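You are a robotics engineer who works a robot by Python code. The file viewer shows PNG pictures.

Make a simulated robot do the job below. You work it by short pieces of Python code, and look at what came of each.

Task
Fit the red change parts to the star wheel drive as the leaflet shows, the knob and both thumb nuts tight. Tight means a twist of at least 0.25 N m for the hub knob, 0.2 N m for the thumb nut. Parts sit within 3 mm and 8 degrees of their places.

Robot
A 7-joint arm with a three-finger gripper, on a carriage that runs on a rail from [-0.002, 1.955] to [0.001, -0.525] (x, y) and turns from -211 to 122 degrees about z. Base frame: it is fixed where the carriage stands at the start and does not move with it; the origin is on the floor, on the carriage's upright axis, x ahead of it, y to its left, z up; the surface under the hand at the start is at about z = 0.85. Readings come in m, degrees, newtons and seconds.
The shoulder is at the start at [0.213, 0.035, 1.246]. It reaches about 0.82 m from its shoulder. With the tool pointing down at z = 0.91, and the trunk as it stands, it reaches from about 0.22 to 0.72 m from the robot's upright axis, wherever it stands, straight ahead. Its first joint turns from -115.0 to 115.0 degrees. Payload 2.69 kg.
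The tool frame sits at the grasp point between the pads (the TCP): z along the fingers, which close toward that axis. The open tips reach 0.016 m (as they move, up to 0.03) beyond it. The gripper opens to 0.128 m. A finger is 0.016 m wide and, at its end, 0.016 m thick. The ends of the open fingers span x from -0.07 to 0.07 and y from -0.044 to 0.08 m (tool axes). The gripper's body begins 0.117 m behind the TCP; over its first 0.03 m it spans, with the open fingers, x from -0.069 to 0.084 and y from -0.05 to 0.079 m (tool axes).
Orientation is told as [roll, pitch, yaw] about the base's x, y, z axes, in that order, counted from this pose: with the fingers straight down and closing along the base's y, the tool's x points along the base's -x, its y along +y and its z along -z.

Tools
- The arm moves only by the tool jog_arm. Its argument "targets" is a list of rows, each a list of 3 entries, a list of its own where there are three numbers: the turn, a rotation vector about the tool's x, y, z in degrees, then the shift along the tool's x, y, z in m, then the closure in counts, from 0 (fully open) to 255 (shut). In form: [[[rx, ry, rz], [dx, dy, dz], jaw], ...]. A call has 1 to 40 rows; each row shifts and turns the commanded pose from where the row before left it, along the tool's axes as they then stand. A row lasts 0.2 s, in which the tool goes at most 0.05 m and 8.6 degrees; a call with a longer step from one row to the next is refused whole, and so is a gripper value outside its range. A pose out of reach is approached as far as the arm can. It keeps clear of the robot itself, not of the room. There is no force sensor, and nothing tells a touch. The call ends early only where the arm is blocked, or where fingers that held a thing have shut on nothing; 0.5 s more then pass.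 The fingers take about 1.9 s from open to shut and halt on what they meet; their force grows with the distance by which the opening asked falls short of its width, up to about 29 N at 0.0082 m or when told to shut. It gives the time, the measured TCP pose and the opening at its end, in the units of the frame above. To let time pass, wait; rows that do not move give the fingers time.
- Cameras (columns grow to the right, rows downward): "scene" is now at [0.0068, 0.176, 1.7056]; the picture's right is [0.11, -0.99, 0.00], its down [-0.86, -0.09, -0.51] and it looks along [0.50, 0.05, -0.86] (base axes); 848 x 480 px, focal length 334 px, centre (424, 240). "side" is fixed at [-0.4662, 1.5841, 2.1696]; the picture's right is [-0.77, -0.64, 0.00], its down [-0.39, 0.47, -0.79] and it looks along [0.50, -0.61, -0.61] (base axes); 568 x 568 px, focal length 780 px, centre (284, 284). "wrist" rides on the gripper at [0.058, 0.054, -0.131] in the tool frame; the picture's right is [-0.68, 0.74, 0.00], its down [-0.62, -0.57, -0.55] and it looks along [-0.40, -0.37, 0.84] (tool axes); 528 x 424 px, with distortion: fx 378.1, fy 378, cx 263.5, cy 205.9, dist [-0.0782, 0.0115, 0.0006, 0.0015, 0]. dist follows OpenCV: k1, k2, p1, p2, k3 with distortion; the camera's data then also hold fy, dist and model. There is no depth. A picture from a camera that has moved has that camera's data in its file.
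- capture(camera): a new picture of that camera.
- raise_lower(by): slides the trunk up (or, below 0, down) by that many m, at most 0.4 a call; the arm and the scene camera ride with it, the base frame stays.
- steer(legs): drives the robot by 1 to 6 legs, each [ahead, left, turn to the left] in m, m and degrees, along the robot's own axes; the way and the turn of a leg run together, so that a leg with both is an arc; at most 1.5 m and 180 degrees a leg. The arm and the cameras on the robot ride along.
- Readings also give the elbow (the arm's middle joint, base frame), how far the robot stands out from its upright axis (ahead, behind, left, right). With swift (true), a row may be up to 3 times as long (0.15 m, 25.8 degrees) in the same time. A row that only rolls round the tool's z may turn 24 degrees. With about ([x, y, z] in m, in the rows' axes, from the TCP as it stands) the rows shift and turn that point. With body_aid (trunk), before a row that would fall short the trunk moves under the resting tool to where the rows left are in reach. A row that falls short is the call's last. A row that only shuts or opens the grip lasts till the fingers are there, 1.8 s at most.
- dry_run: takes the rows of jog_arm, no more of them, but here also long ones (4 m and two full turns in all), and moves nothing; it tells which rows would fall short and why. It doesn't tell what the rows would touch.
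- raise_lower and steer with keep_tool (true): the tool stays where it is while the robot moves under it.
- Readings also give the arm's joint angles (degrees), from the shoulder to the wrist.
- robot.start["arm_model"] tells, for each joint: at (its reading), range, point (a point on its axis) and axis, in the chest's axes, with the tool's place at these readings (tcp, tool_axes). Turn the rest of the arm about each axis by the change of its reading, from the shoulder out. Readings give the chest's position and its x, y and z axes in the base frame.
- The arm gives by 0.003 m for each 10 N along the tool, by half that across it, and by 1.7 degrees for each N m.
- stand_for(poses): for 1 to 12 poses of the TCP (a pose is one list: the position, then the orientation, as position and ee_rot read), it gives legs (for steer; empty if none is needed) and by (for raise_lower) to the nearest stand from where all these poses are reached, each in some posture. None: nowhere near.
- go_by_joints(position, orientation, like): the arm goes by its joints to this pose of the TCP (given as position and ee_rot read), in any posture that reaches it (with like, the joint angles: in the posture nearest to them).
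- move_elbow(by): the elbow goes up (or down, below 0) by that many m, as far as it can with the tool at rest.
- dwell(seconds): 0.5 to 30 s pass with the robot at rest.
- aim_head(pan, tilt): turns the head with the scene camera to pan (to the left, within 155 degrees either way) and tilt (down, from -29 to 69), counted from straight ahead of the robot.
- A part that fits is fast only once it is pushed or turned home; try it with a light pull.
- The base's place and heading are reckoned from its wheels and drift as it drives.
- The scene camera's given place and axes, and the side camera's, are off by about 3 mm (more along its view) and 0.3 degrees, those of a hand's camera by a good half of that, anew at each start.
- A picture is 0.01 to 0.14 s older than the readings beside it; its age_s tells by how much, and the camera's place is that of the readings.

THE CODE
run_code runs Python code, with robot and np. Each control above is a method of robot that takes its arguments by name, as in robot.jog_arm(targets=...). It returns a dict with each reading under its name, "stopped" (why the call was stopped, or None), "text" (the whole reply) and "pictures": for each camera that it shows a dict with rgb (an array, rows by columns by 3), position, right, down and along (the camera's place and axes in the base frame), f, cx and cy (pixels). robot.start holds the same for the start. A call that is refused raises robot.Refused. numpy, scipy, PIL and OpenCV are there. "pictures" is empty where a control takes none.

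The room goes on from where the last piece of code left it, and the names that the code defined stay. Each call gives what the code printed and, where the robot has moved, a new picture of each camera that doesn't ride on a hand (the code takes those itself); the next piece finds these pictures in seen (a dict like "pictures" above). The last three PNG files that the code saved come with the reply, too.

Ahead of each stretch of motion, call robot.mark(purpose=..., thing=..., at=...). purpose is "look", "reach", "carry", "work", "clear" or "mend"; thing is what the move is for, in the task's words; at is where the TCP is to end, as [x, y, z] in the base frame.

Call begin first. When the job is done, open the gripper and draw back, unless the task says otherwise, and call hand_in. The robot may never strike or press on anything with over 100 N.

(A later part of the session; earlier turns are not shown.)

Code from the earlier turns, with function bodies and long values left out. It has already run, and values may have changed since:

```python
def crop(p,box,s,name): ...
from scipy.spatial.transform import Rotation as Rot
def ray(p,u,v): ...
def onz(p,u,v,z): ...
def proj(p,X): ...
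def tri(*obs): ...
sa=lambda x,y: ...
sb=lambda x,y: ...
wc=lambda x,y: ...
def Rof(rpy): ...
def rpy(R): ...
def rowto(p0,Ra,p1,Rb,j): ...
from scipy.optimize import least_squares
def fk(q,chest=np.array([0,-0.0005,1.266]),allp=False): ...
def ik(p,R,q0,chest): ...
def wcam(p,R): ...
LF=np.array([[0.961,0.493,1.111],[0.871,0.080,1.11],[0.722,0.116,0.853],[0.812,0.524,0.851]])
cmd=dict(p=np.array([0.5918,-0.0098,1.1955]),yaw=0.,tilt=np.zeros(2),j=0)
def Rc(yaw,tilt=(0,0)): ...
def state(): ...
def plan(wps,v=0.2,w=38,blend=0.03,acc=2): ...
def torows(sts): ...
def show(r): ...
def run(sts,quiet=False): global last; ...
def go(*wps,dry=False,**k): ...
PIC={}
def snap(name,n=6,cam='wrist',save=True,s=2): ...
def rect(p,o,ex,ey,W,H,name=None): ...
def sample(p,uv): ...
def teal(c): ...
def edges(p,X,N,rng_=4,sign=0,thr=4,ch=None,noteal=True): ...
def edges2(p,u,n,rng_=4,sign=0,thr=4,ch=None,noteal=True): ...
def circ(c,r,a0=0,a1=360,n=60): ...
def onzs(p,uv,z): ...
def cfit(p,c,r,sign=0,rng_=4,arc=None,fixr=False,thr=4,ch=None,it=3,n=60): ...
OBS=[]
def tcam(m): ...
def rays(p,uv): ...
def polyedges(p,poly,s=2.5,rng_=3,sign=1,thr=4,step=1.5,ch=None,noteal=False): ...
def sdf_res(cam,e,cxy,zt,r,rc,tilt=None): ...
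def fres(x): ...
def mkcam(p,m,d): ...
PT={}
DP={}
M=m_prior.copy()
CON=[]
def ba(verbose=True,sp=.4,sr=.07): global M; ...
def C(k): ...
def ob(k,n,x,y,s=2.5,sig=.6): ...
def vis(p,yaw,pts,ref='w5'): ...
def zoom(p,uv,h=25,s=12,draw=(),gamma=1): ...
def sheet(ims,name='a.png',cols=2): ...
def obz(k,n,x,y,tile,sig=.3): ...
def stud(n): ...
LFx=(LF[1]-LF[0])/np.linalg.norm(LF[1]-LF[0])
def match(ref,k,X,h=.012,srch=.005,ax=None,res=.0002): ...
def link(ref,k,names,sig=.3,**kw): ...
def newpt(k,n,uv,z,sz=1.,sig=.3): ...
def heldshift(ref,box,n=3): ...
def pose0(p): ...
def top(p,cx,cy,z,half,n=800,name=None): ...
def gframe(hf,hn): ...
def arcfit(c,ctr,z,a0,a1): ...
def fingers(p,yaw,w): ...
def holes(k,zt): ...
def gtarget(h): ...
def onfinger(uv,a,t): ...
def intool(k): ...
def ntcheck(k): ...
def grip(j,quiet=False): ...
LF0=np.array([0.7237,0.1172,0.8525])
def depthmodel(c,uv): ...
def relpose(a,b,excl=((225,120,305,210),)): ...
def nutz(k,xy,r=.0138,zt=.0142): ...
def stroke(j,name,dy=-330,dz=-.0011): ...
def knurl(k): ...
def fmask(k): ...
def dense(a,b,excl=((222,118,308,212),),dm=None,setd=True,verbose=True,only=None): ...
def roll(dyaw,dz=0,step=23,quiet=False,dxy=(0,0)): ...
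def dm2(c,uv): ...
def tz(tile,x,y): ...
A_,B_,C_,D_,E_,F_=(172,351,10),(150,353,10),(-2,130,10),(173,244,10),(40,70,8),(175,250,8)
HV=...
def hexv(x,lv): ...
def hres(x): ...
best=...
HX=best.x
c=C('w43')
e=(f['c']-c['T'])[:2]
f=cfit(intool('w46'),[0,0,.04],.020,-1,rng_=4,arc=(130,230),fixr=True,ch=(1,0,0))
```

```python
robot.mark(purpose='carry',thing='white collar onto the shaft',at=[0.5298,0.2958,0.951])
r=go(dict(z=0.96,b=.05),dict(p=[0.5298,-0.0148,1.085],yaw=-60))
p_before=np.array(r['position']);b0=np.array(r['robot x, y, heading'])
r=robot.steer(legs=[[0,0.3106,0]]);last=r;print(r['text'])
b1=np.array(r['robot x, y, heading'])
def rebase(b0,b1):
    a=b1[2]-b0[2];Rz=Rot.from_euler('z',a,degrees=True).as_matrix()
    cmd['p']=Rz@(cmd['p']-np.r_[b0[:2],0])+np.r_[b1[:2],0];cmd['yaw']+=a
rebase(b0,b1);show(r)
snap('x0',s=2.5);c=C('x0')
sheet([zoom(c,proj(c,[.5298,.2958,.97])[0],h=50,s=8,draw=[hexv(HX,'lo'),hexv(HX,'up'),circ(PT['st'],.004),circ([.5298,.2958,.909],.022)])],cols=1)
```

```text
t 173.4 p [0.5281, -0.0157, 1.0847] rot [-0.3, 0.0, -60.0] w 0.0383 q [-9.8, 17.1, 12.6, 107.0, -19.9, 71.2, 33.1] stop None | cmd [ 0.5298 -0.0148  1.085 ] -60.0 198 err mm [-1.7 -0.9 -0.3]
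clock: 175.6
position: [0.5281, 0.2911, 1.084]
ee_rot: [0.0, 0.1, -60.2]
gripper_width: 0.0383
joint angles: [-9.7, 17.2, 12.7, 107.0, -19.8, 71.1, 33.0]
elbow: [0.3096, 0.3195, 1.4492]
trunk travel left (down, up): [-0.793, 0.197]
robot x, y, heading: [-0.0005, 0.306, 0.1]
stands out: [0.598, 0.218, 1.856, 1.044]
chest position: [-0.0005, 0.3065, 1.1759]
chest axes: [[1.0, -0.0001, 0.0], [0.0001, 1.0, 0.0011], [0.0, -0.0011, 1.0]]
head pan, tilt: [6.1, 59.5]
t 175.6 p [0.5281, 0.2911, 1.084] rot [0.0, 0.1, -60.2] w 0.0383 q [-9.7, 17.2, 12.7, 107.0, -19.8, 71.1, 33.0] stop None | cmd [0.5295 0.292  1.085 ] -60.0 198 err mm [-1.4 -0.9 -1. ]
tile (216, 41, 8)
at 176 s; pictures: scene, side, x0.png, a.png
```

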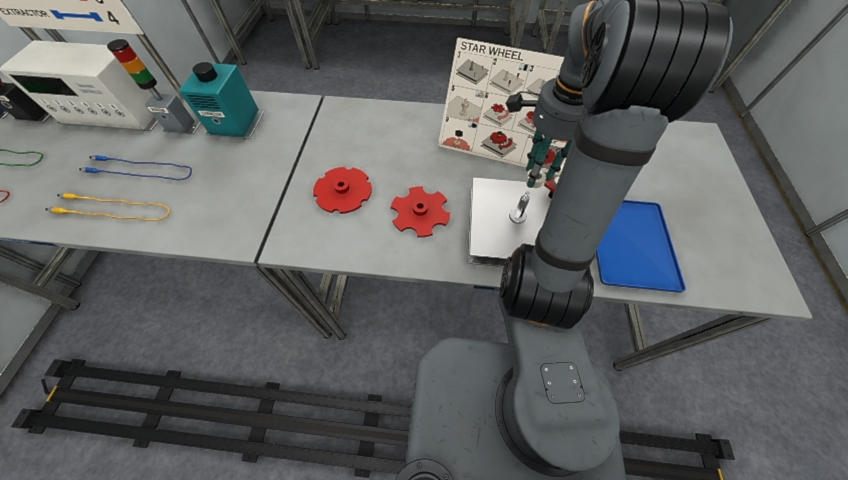

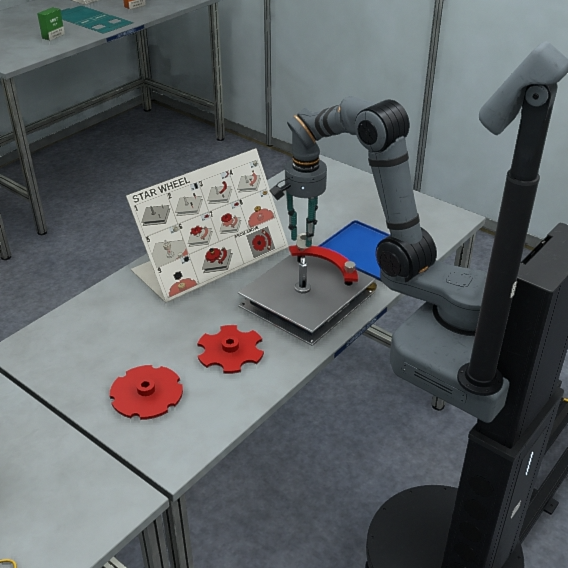

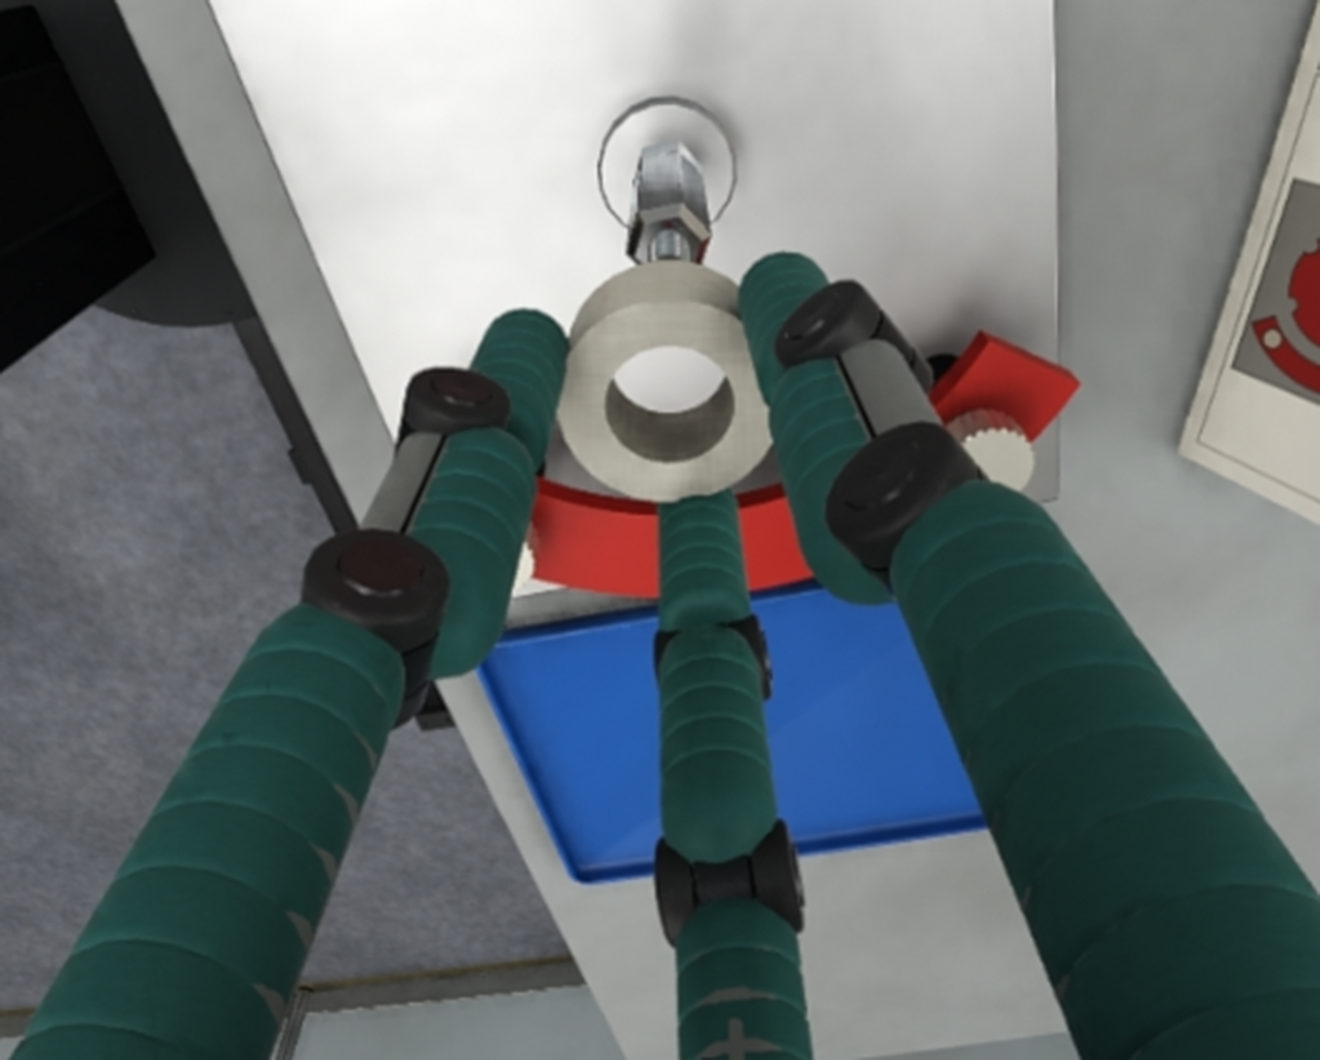

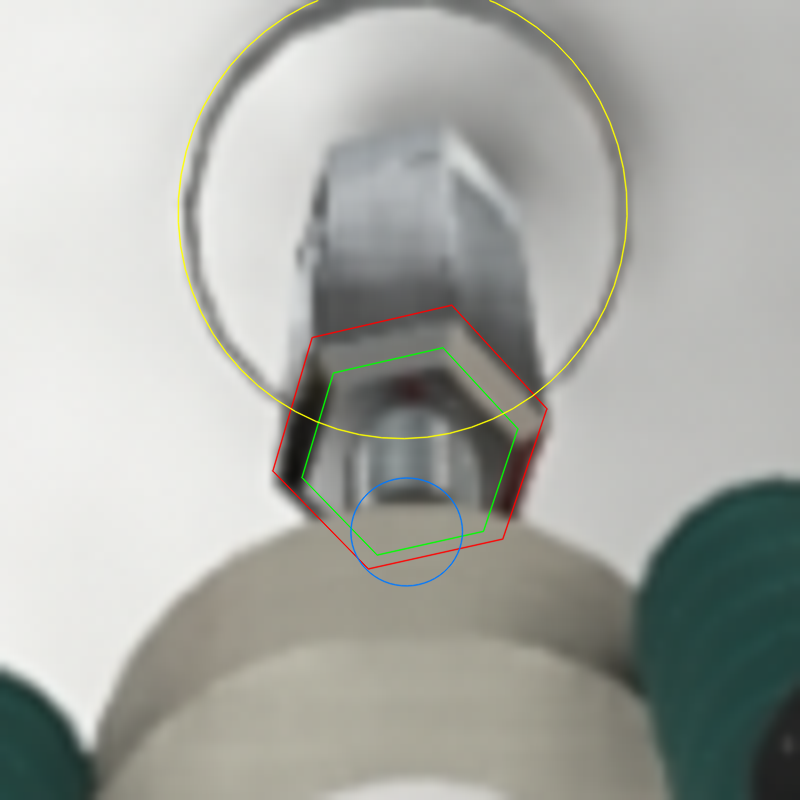

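```python
def locate(k,pts,hv=(),sig=(3,3,.5,.07,.07,.2)):
    def res(d):
        c=mkcam(PIC[k],M,d);o=[(proj(c,X)[0]-uv)/s for X,uv,s in pts]
        for lv,uv in hv:
            e=proj(c,hexv(HX,lv))-uv;o.append(e[np.linalg.norm(e,axis=1).argmin()]/.6)
        return np.r_[np.ravel(o),d/sig]
    f=least_squares(res,DP.get(k,np.zeros(6)),loss='soft_l1',f_scale=2);DP[k]=f.x;c=C(k)
    print('locate',k,f.x.round(2),f.fun[:-6].round(1),c['T'],rpy(c['R']).round(2));return c
t_=(216,41,8);px=lambda x,y,s=2.5:np.array([x/s-.5,y/s-.5])
c=locate('x0',[(PT['c3'],px(1058,498),.8),(PT['lfc'],px(1179,452),1.5)],[('lo',tz(t_,*q)) for q in((277,482),(316,345),(456,318),(549,424))]+[('up',tz(t_,*q)) for q in((445,358),(521,438))])
SHX=np.array([.5298,.2958])
f=cfit(intool('x0'),[0,0,.0213],.0113,1,rng_=6);print(f['c'])
g=cfit(intool('x0'),[0,0,.0413],.020,0,rng_=4,arc=(130,230),fixr=True);print(g['c'])
e=SHX-c['T'][:2];print(e)
r=go(dict(p=np.r_[cmd['p'][:2]+e*[.7,.9],1.055]),dict(z=1.029),v=.08)
snap('x1',s=2.5);DP['x1']=np.r_[DP['x0'][:2],0,0,0,0];c=C('x1')
sheet([zoom(c,proj(c,[.5298,.2958,.96])[0],h=60,s=8,draw=[hexv(HX,'b'),circ(PT['st'],.004),circ([.5298,.2958,.909],.0215)])],cols=1)
```

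```text
locate x0 [-0.08  0.85 -0.09  0.    0.01 -0.12] [-0.5  0.4 -0.6 -0.3 -0.1 -0.1 -0.   0.8 -0.2 -0.4  0.3 -1.   0.3  0.1  0.1  0.3] [0.5285 0.2923 1.0842] [ -0.07   0.1  -60.29]
[0.     0.0002 0.0213]
[-0.0001  0.0002  0.0413]
[0.0013 0.0035]
t 177.8 p [0.5285, 0.2967, 1.0267] rot [-0.1, 0.0, -60.0] w 0.0383 q [-11.4, 19.1, 18.1, 114.2, -15.0, 55.9, 37.6] stop None | cmd [0.5304 0.2951 1.029 ] -60.0 198 err mm [-1.9  1.6 -2.3]
tile (208, 67, 8)
at 178 s; pictures: scene, side, x1.png, a.png
```

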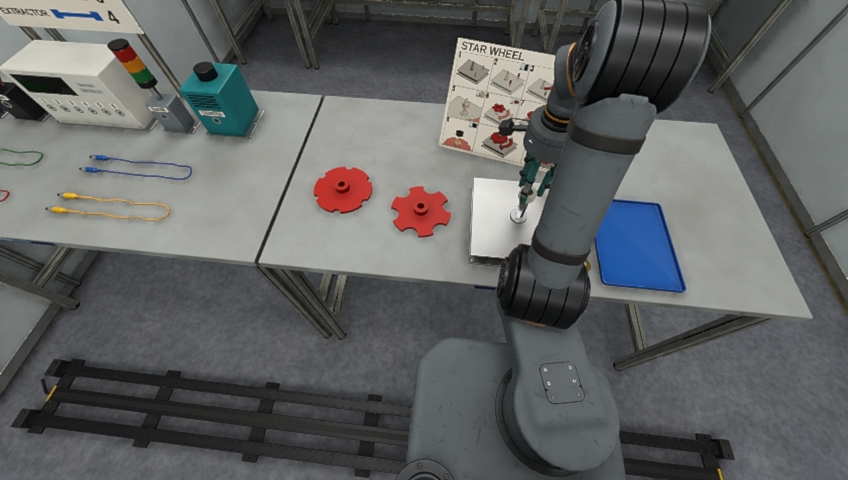

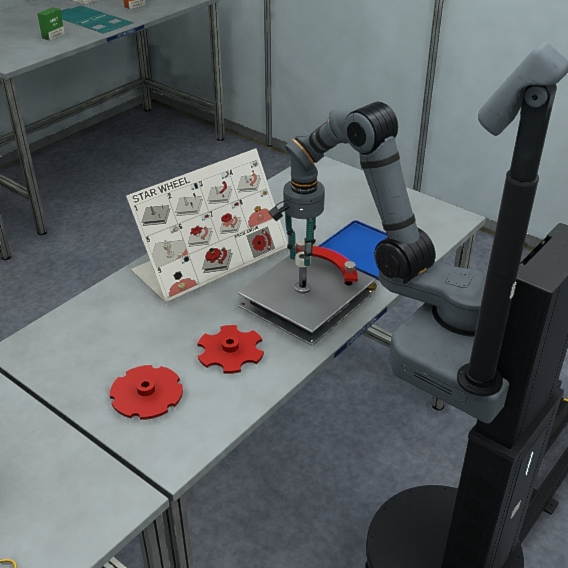

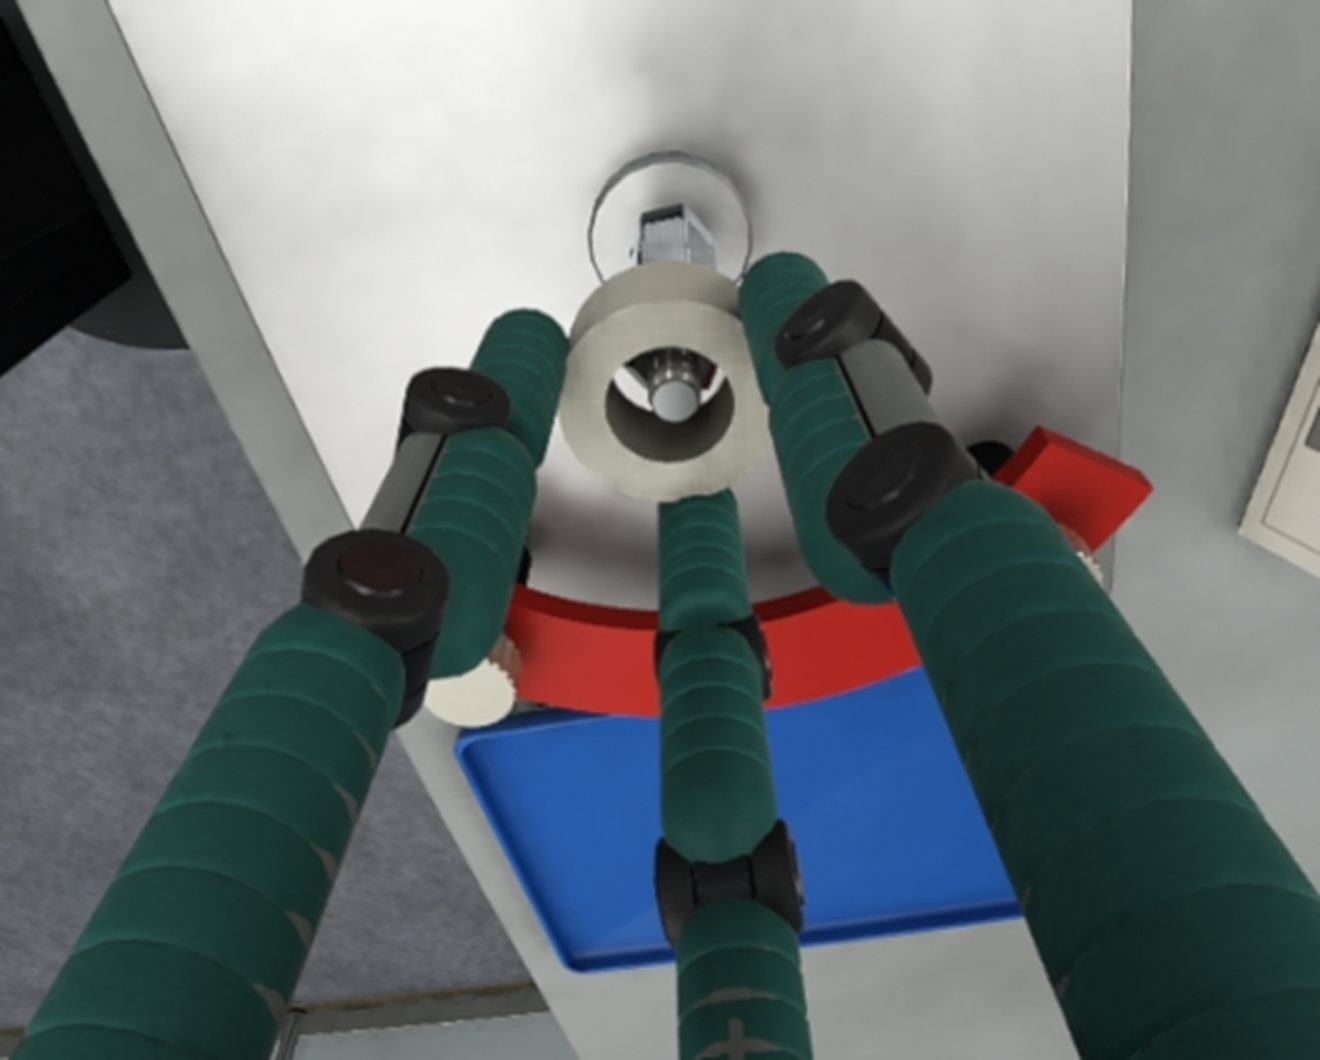

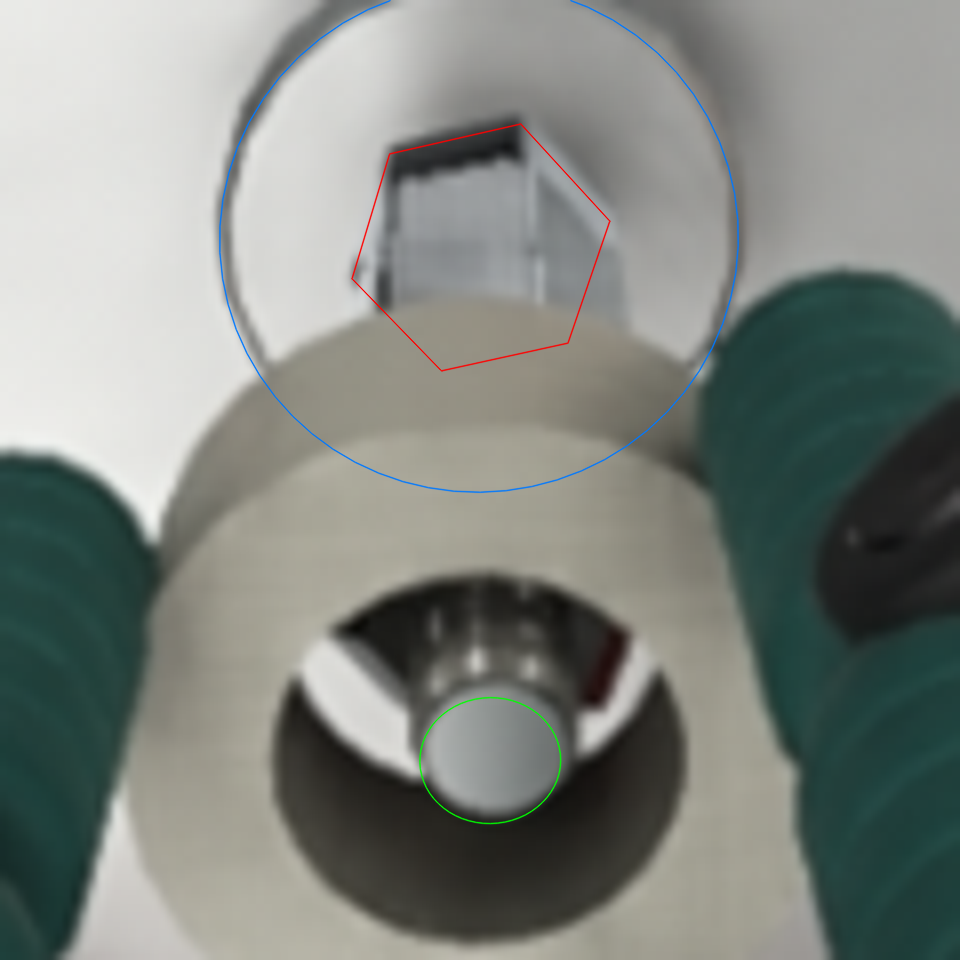

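```python
def sttop(k,rng_=3,sign=-1):
    c=C(k);f=cfit(c,PT['st'],.004,sign,rng_=rng_);e=f['c'][:2]-c['T'][:2];print('shaft top rel. tool',(e*1000).round(2),round(f['r'],4),round(f['rms'],2));return e,f
e,f=sttop('x1')
c=locate('x1',[(PT['st'],f['uv'],.3),(PT['lfc'],px(1238,530),1.5)],[('b',tz((208,67,8),*q)) for q in((388,149),(524,115))])
for n,q in dict(gfo=(1154,489),gfi=(1036,441)).items(): PT[n]=onz(c,*px(*q),.94);print(n,PT[n])
e=(e+SHX-c['T'][:2])/2;print(e)
r=go(dict(p=np.r_[cmd['p'][:2]+e*.8,1.026],b=.002),dict(z=1.012),v=.03)
d,q=heldshift('x1',(240,98,295,128));print(d,q)
if np.abs(d).max()<2 and r['position'][2]-cmd['p'][2]<.001:
    r=go(dict(z=0.9512),v=.06);print(heldshift('x1',(240,98,295,128)))
snap('x2',s=2)
```

```text
shaft top rel. tool [ 0.81 -1.19] 0.004 0.16
locate x1 [-0.5   0.28 -0.01 -0.   -0.01 -0.09] [-0.3  0.1 -0.4  0.4  0.9 -0.6 -0.   0.2] [0.5288 0.2971 1.0274] [ -0.12  -0.01 -60.14]
gfo [0.647  0.2105 0.94  ]
gfi [0.6145 0.233  0.94  ]
[ 0.0009 -0.0012]
t 179.1 p [0.5307, 0.2956, 1.0117] rot [-0.1, -0.1, -60.0] w 0.0383 q [-11.6, 19.6, 20.2, 115.5, -13.9, 51.8, 38.7] stop None | cmd [0.5311 0.2941 1.012 ] -60.0 198 err mm [-0.4  1.5 -0.3]
[-2.   0.5] 0.9
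at 179 s; pictures: scene, side, x2.png
```

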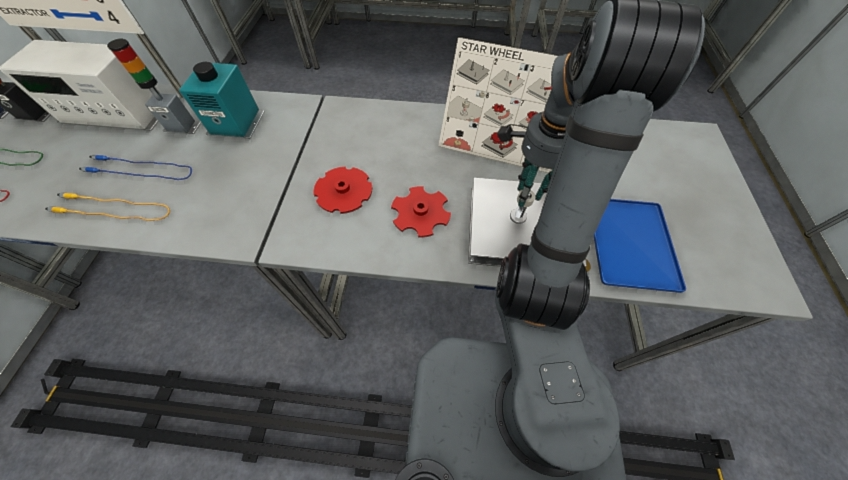

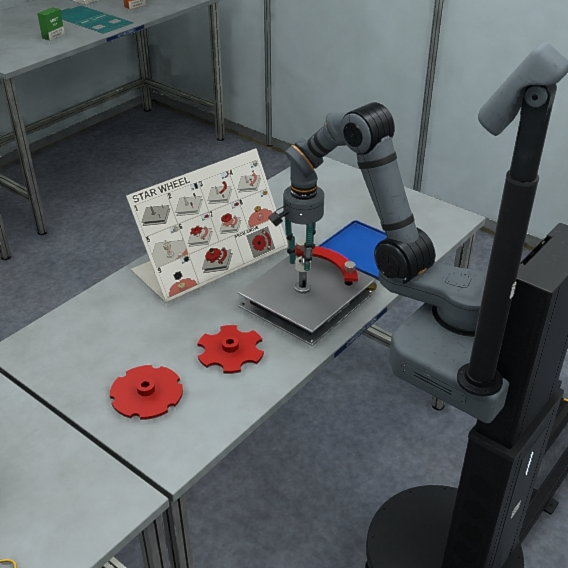

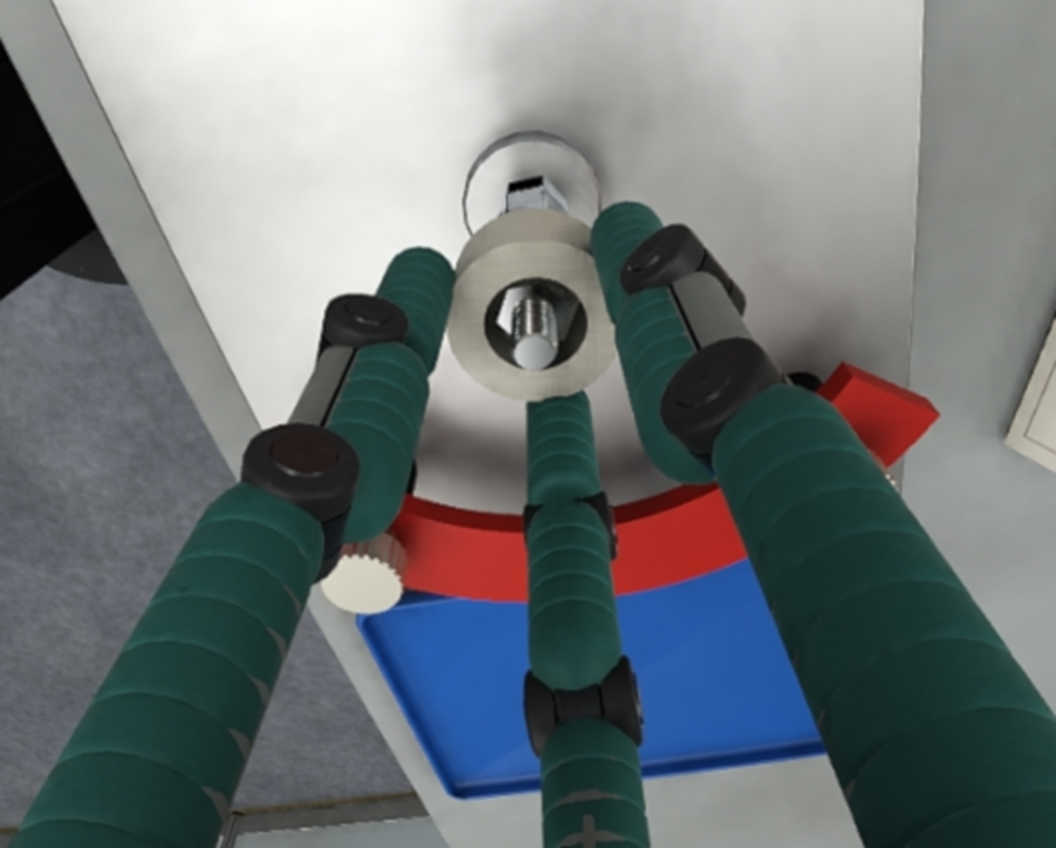

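```python
e,f=sttop('x2')
r=go(dict(p=np.r_[cmd['p'][:2]+e*.5,0.951]),v=.06)
snap('x3',s=2);f=cfit(intool('x3'),[0,0,.0213],.02,0,rng_=3);print(f['c'],f['r']);sttop('x3',sign=0)
s=snap('s1',cam='scene',save=False)
ims=[top(s,.556,.552,.858,.1,600),top(s,.608,.787,.858,.1,600),top(C('w21'),.556,.552,.858,.1,600),top(C('w29'),.556,.552,.875,.1,600)]
sheet([(i,0) for i in ims])
```

```text
shaft top rel. tool [-0.59 -0.19] 0.004 0.29
t 181.1 p [0.5307, 0.2957, 0.9512] rot [0.0, 0.0, -60.0] w 0.0383 q [-12.9, 21.5, 28.7, 119.8, -9.5, 36.5, 42.2] stop None | cmd [0.5308 0.294  0.951 ] -60.0 198 err mm [-0.1  1.7  0.2]
[-0.      0.0001  0.0213] 0.019961472022190372
shaft top rel. tool [0.29 0.15] 0.0041 0.32
tile 0
tile 0
tile 0
tile 0
at 181 s; pictures: scene, side, x3.png, a.png
```

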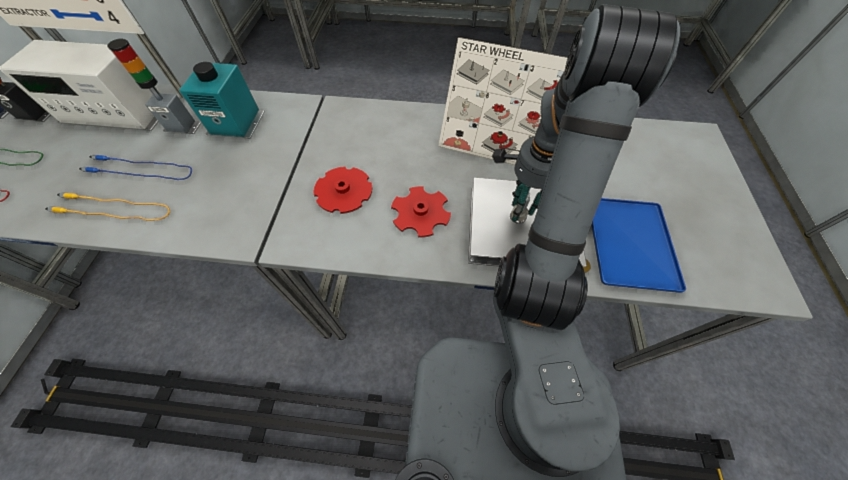

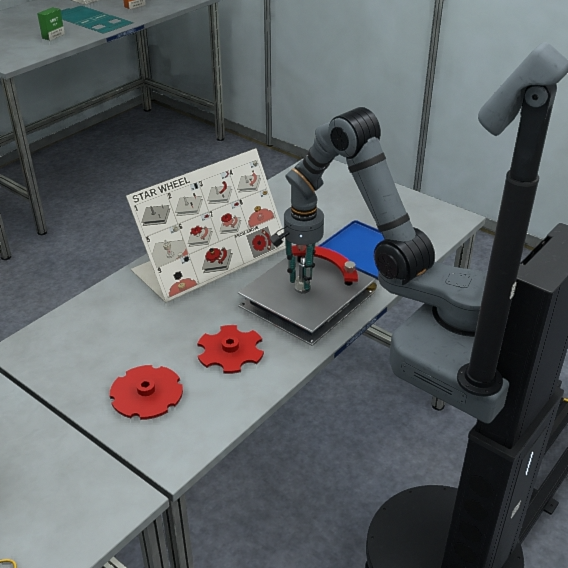

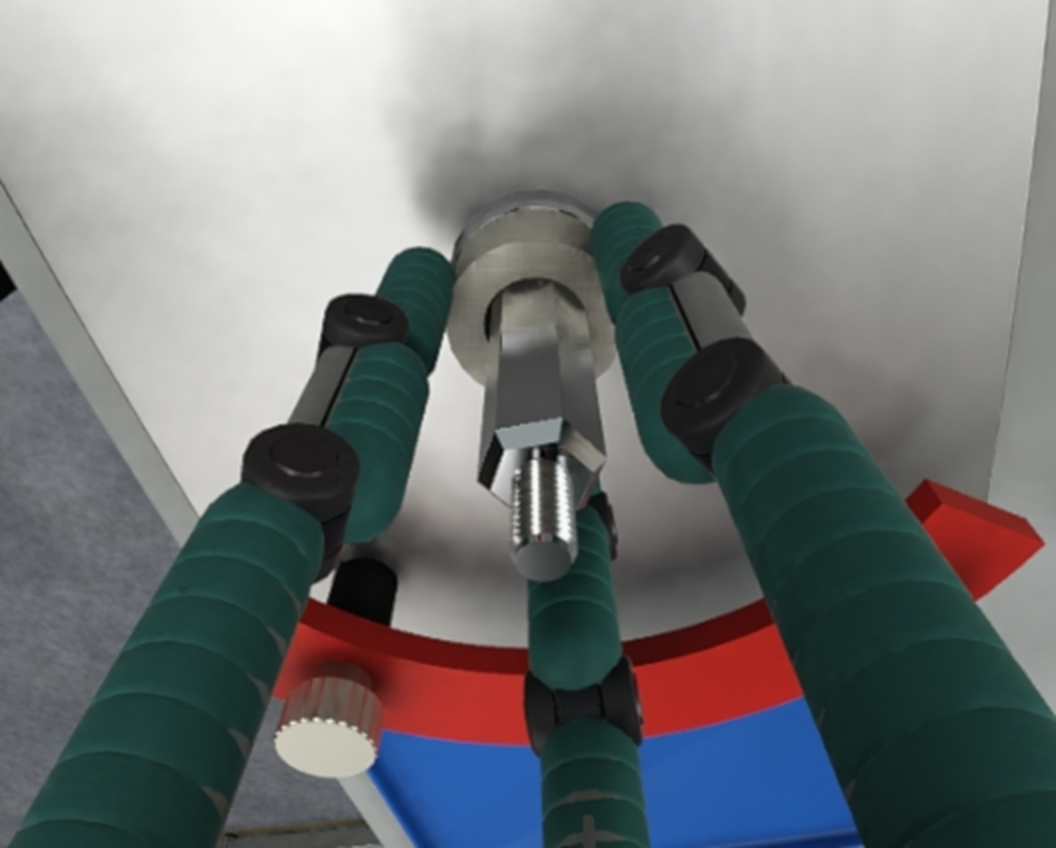

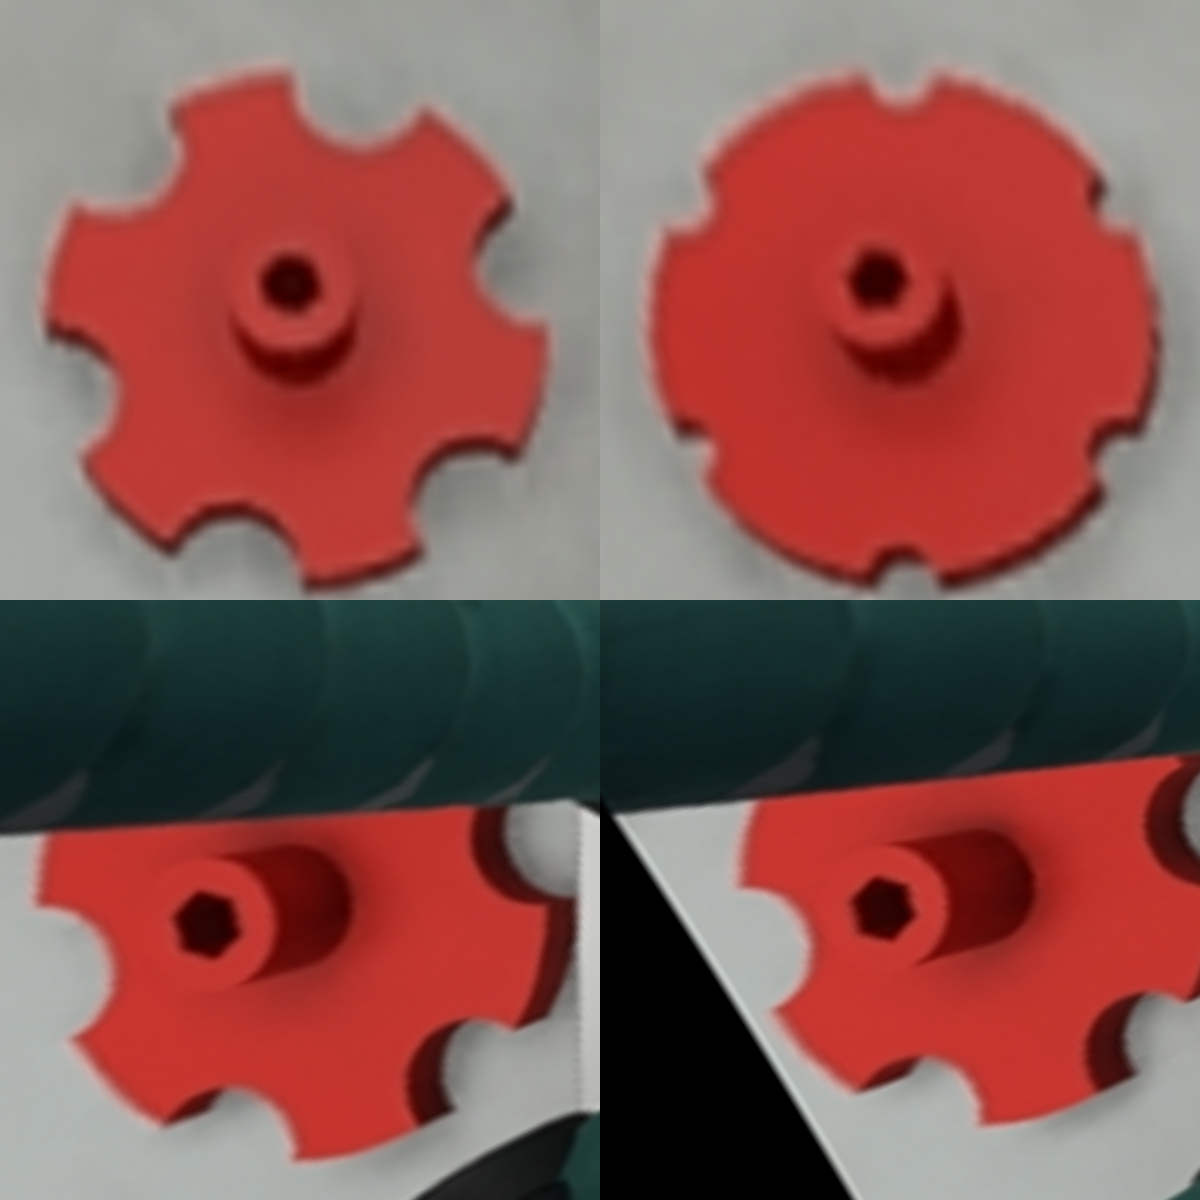

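```python
robot.mark(purpose='clear',thing='white collar',at=[0.53,0.296,1.055])
grip(140,True);snap('x4',save=False)
r=go(dict(z=1.055,j=132),v=.15)
snap('x5',s=2)
robot.mark(purpose='reach',thing='lower star wheel (deep pockets)',at=[0.556,0.553,0.894])
b0=np.array(r['robot x, y, heading']);r=robot.steer(legs=[[0,0.16,0]]);last=r;b1=np.array(r['robot x, y, heading']);rebase(b0,b1);show(r);print(b1)
snap('x6',s=2.5)
r=go(dict(p=[0.556,0.553,1.0],b=.05),dict(z=0.935))
snap('x7',s=2.5)
```

```text
t 183.5 p [0.5307, 0.2948, 1.0535] rot [0.0, -0.1, -60.2] w 0.0604 q [-10.4, 18.1, 15.3, 111.1, -17.0, 62.7, 35.6] stop None | cmd [0.5308 0.294  1.055 ] -60.0 132 err mm [-0.1  0.8 -1.5]
t 185.3 p [0.5303, 0.4541, 1.0552] rot [0.0, -0.1, -60.2] w 0.0604 q [-10.4, 18.1, 15.3, 111.1, -17.0, 62.7, 35.7] stop None | cmd [0.5357 0.4537 1.055 ] -59.8 132 err mm [-5.4  0.4  0.2]
[0.0027 0.4642 0.1   ]
t 187.1 p [0.5501, 0.5544, 0.9322] rot [0.0, -0.1, -60.2] w 0.0604 q [-22.0, 17.4, 34.7, 113.2, -9.7, 37.2, 55.3] stop None | cmd [0.556 0.553 0.935] -59.8 132 err mm [-5.9  1.4 -2.8]
at 187 s; pictures: scene, side, x5.png, x6.png, x7.png
```

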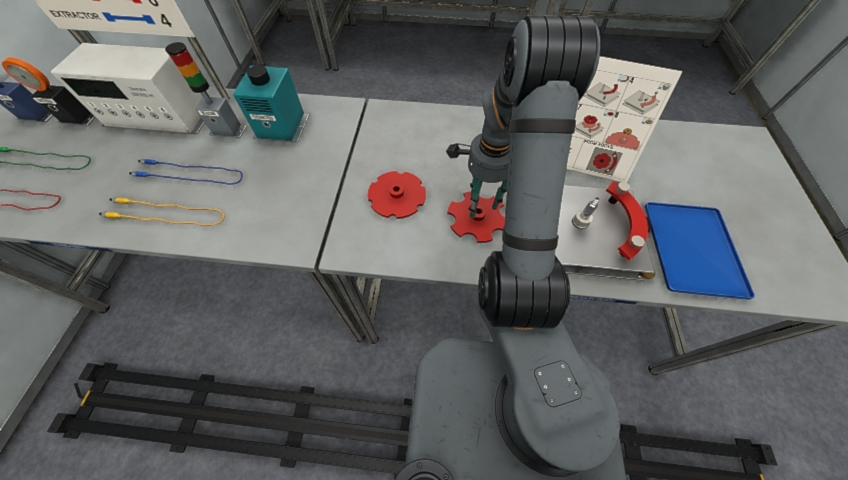

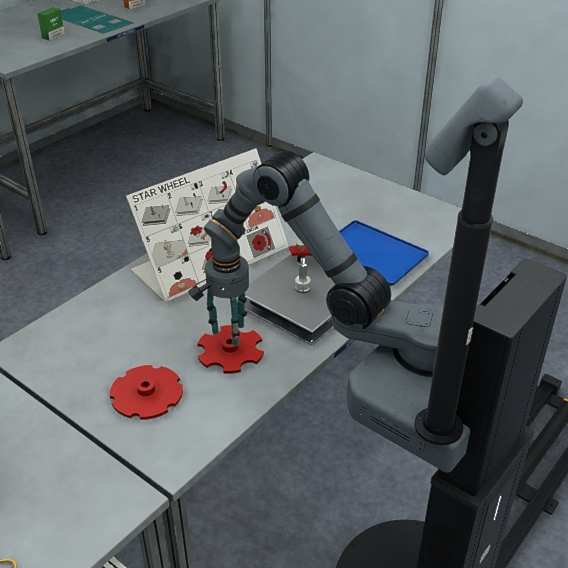

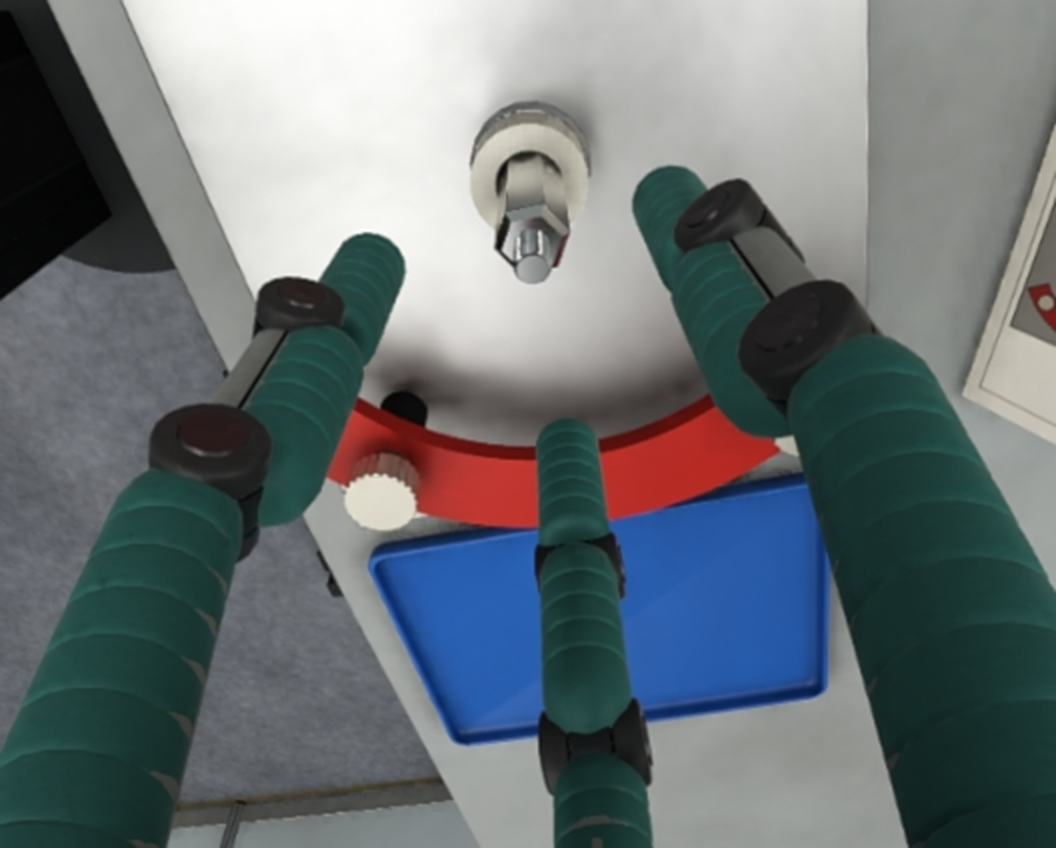

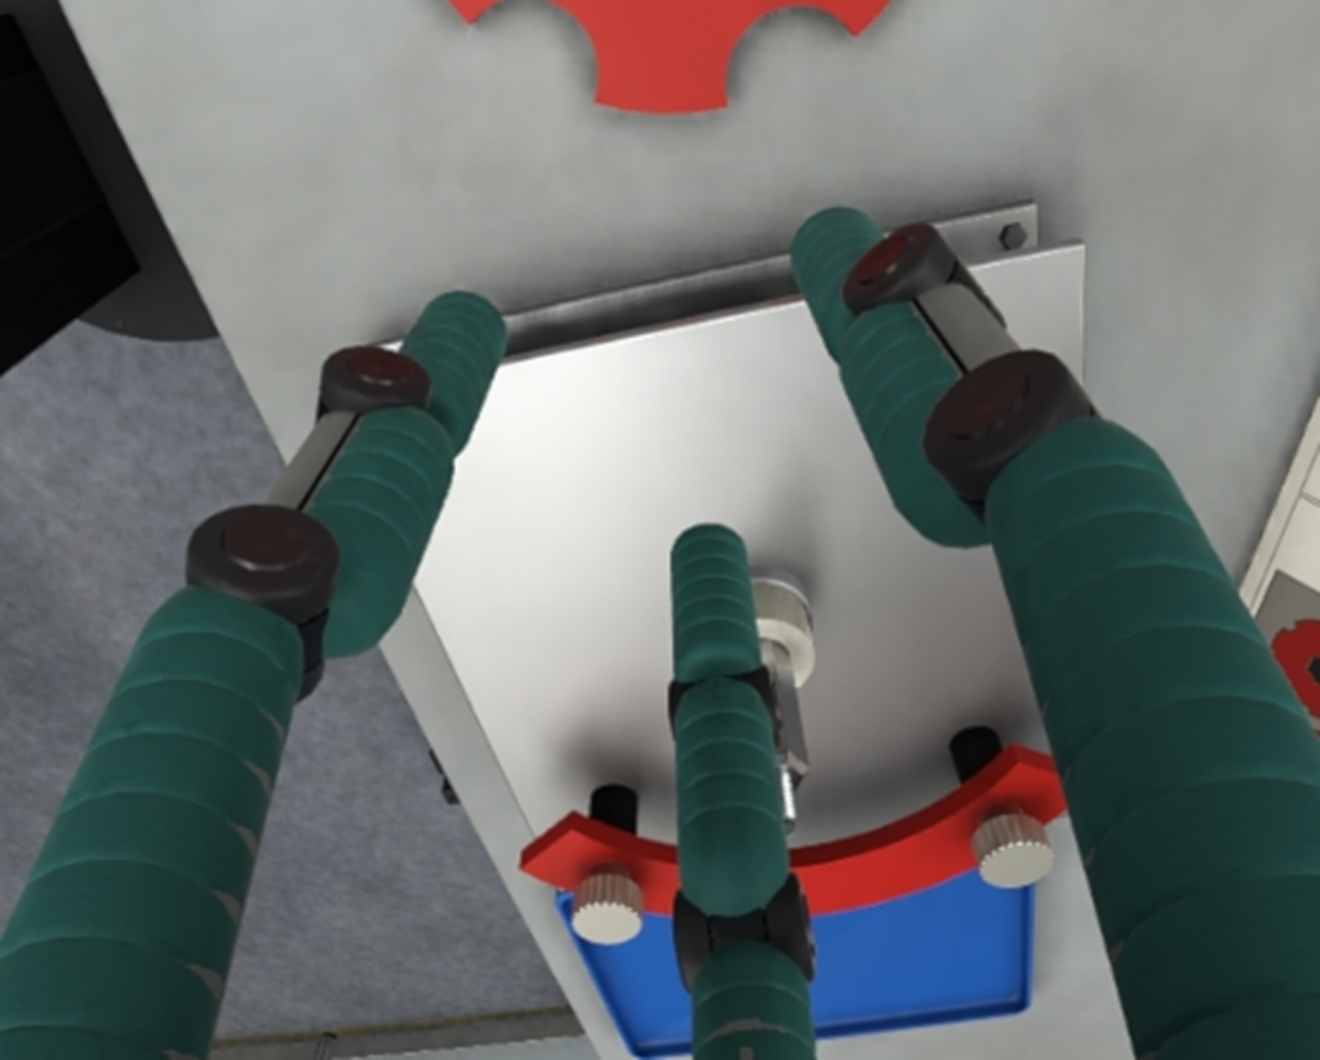

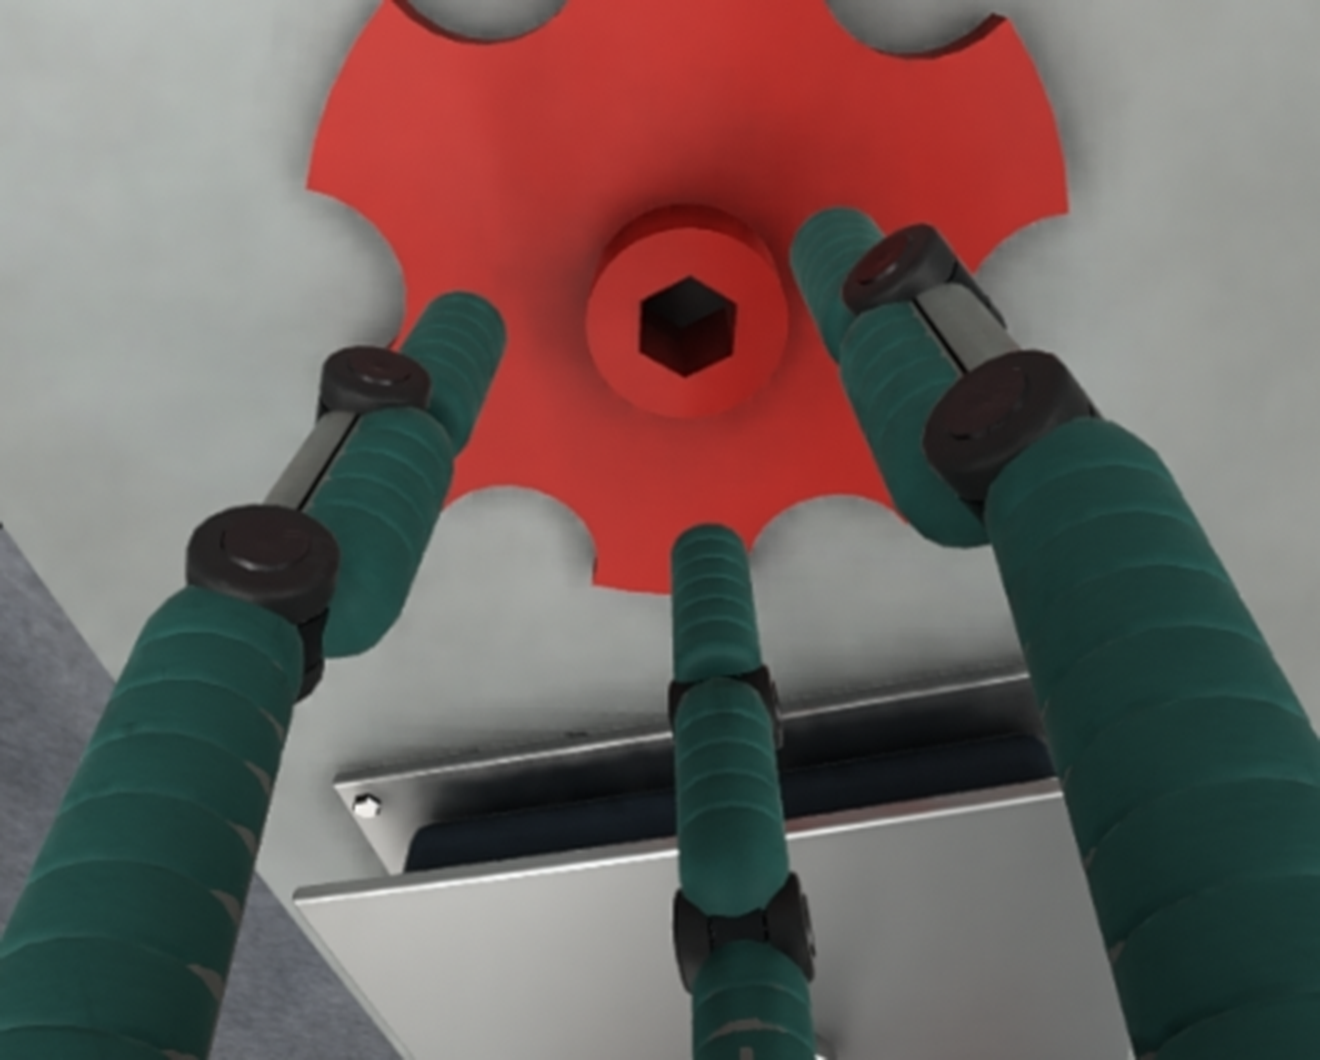

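```python
off=np.array([-.0055,.001,-.001]);cmd['p']+=off;cmd['yaw']=-60.1
for k in('x6','x7'): PIC[k]['cmd'][:3]+=off;PIC[k]['cmd'][3]=-60.1;PIC[k]['_p0']=None
def hexpts(c,R,a,z): 
    t=np.radians(a+60*np.arange(6));return np.c_[c[0]+R*np.cos(t),c[1]+R*np.sin(t),np.full(6,z)]
def hexfit(p,c,a,z,R=.0113):
    x=np.array([c[0]*1000,c[1]*1000,a,R*1000])
    for it,rg in enumerate((5,3,2,2)):
        V=hexpts(x[:2]/1000,x[3]/1000,x[2],z);E=[]
        for i in range(6):
            X=V[i]+np.linspace(.18,.82,14)[:,None]*(V[(i+1)%6]-V[i]);n=np.radians(x[2]+60*i+30)
            e=edges(p,X,X+.001*np.array([np.cos(n),np.sin(n),0]),rg,1,6,(1,-.5,-.5))
            if len(e): E.append((i,onzs(p,e,z)[:,:2]*1000))
        f=least_squares(lambda x:np.concatenate([(X-x[:2])@[np.cos(np.radians(x[2]+60*i+30)),np.sin(np.radians(x[2]+60*i+30))]-x[3]*.866025 for i,X in E]),x,loss='soft_l1',f_scale=.1);x=f.x
    print('hex',x.round(2),round(f.fun.std(),3),len(f.fun));return x
c=C('x7')
for z in(.878,.88): hx=hexfit(c,onz(c,*px(688,326),z),-41,z)
for z in (.858,.86,.862):
    X=np.array([onz(c,*px(*q),z) for q in((306,189),(1069,212),(592,585),(1005,17))]);f=least_squares(lambda x:np.linalg.norm(X[:,:2]-x[:2],axis=1)-x[2],[.555,.55,.085]);print(z,f.x,np.degrees(np.arctan2(X[:,1]-f.x[1],X[:,0]-f.x[0]))%60)
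print(c['T'])
c=C('x6');NN=np.r_[PT['nt'][:2],.962];NF=np.r_[PT['ft'][:2],.962]
fs=[cfit(c,X,.0138,-1,rng_=3,arc=80,fixr=True,ch=(.5,.5,0)) for X in(NN,NF)];print([f['c'] for f in fs],onz(c,*px(1085,246),.8993),PT['c2'],onz(c,*px(1013,759),.94),PT['gfi'])
c=C('x5');print(cfit(c,[.5298,.2958,.929],.02,-1,rng_=3)['c'],cfit(c,PT['st'],.004,-1)['c'],cfit(c,NN,.0138,-1,rng_=3,arc=80,fixr=True,ch=(.5,.5,0))['c'])
```

```text
hex [554.81 554.32 -45.02  11.32] 0.043 84
hex [554.93 555.14 -45.04  11.19] 0.042 84
0.858 [0.5548 0.5535 0.0854] [30.0997  0.9201  0.7191 30.6985]
0.86 [0.5549 0.5542 0.0845] [30.0997  0.9201  0.7191 30.6985]
0.862 [0.555  0.555  0.0837] [30.0997  0.9201  0.7191 30.6985]
[0.5506 0.5543 0.933 ]
[array([0.4487, 0.1964, 0.962 ]), array([0.6119, 0.1962, 0.962 ])] [0.6552 0.4135 0.8993] [0.6536 0.4147 0.8992] [0.6172 0.2324 0.94  ] [0.6145 0.233  0.94  ]
[0.53   0.2948 0.929 ] [0.5305 0.2954 1.0022] [0.4498 0.1981 0.962 ]
at 187 s; pictures: none, as the robot has not moved
```

```python
up=(LF[1]-LF[2]);up/=np.linalg.norm(up)
def leaf(k,x0,y0,w,h,res): # x0: distance left of right edge to the tile's left, y0: height of tile's top above bottom edge
    return rect(C(k),LF0-LFx*x0+up*y0,LFx*res,-up*res,int(round(w/res)),int(round(h/res)))
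sheet([(leaf(k,.135,.10,.1,.1,.0002),k) for k in('w6','w13','w20')]+[(leaf('w19',.105,.18,.075,.075,.00015),0),(leaf('w11',.315,.12,.125,.125,.00025),0),(leaf('w34',.125,.16,.075,.075,.00015),0)],cols=3)
```

```text
tile w6
tile w13
tile w20
tile 0
tile 0
tile 0
at 187 s; pictures: a.png
```

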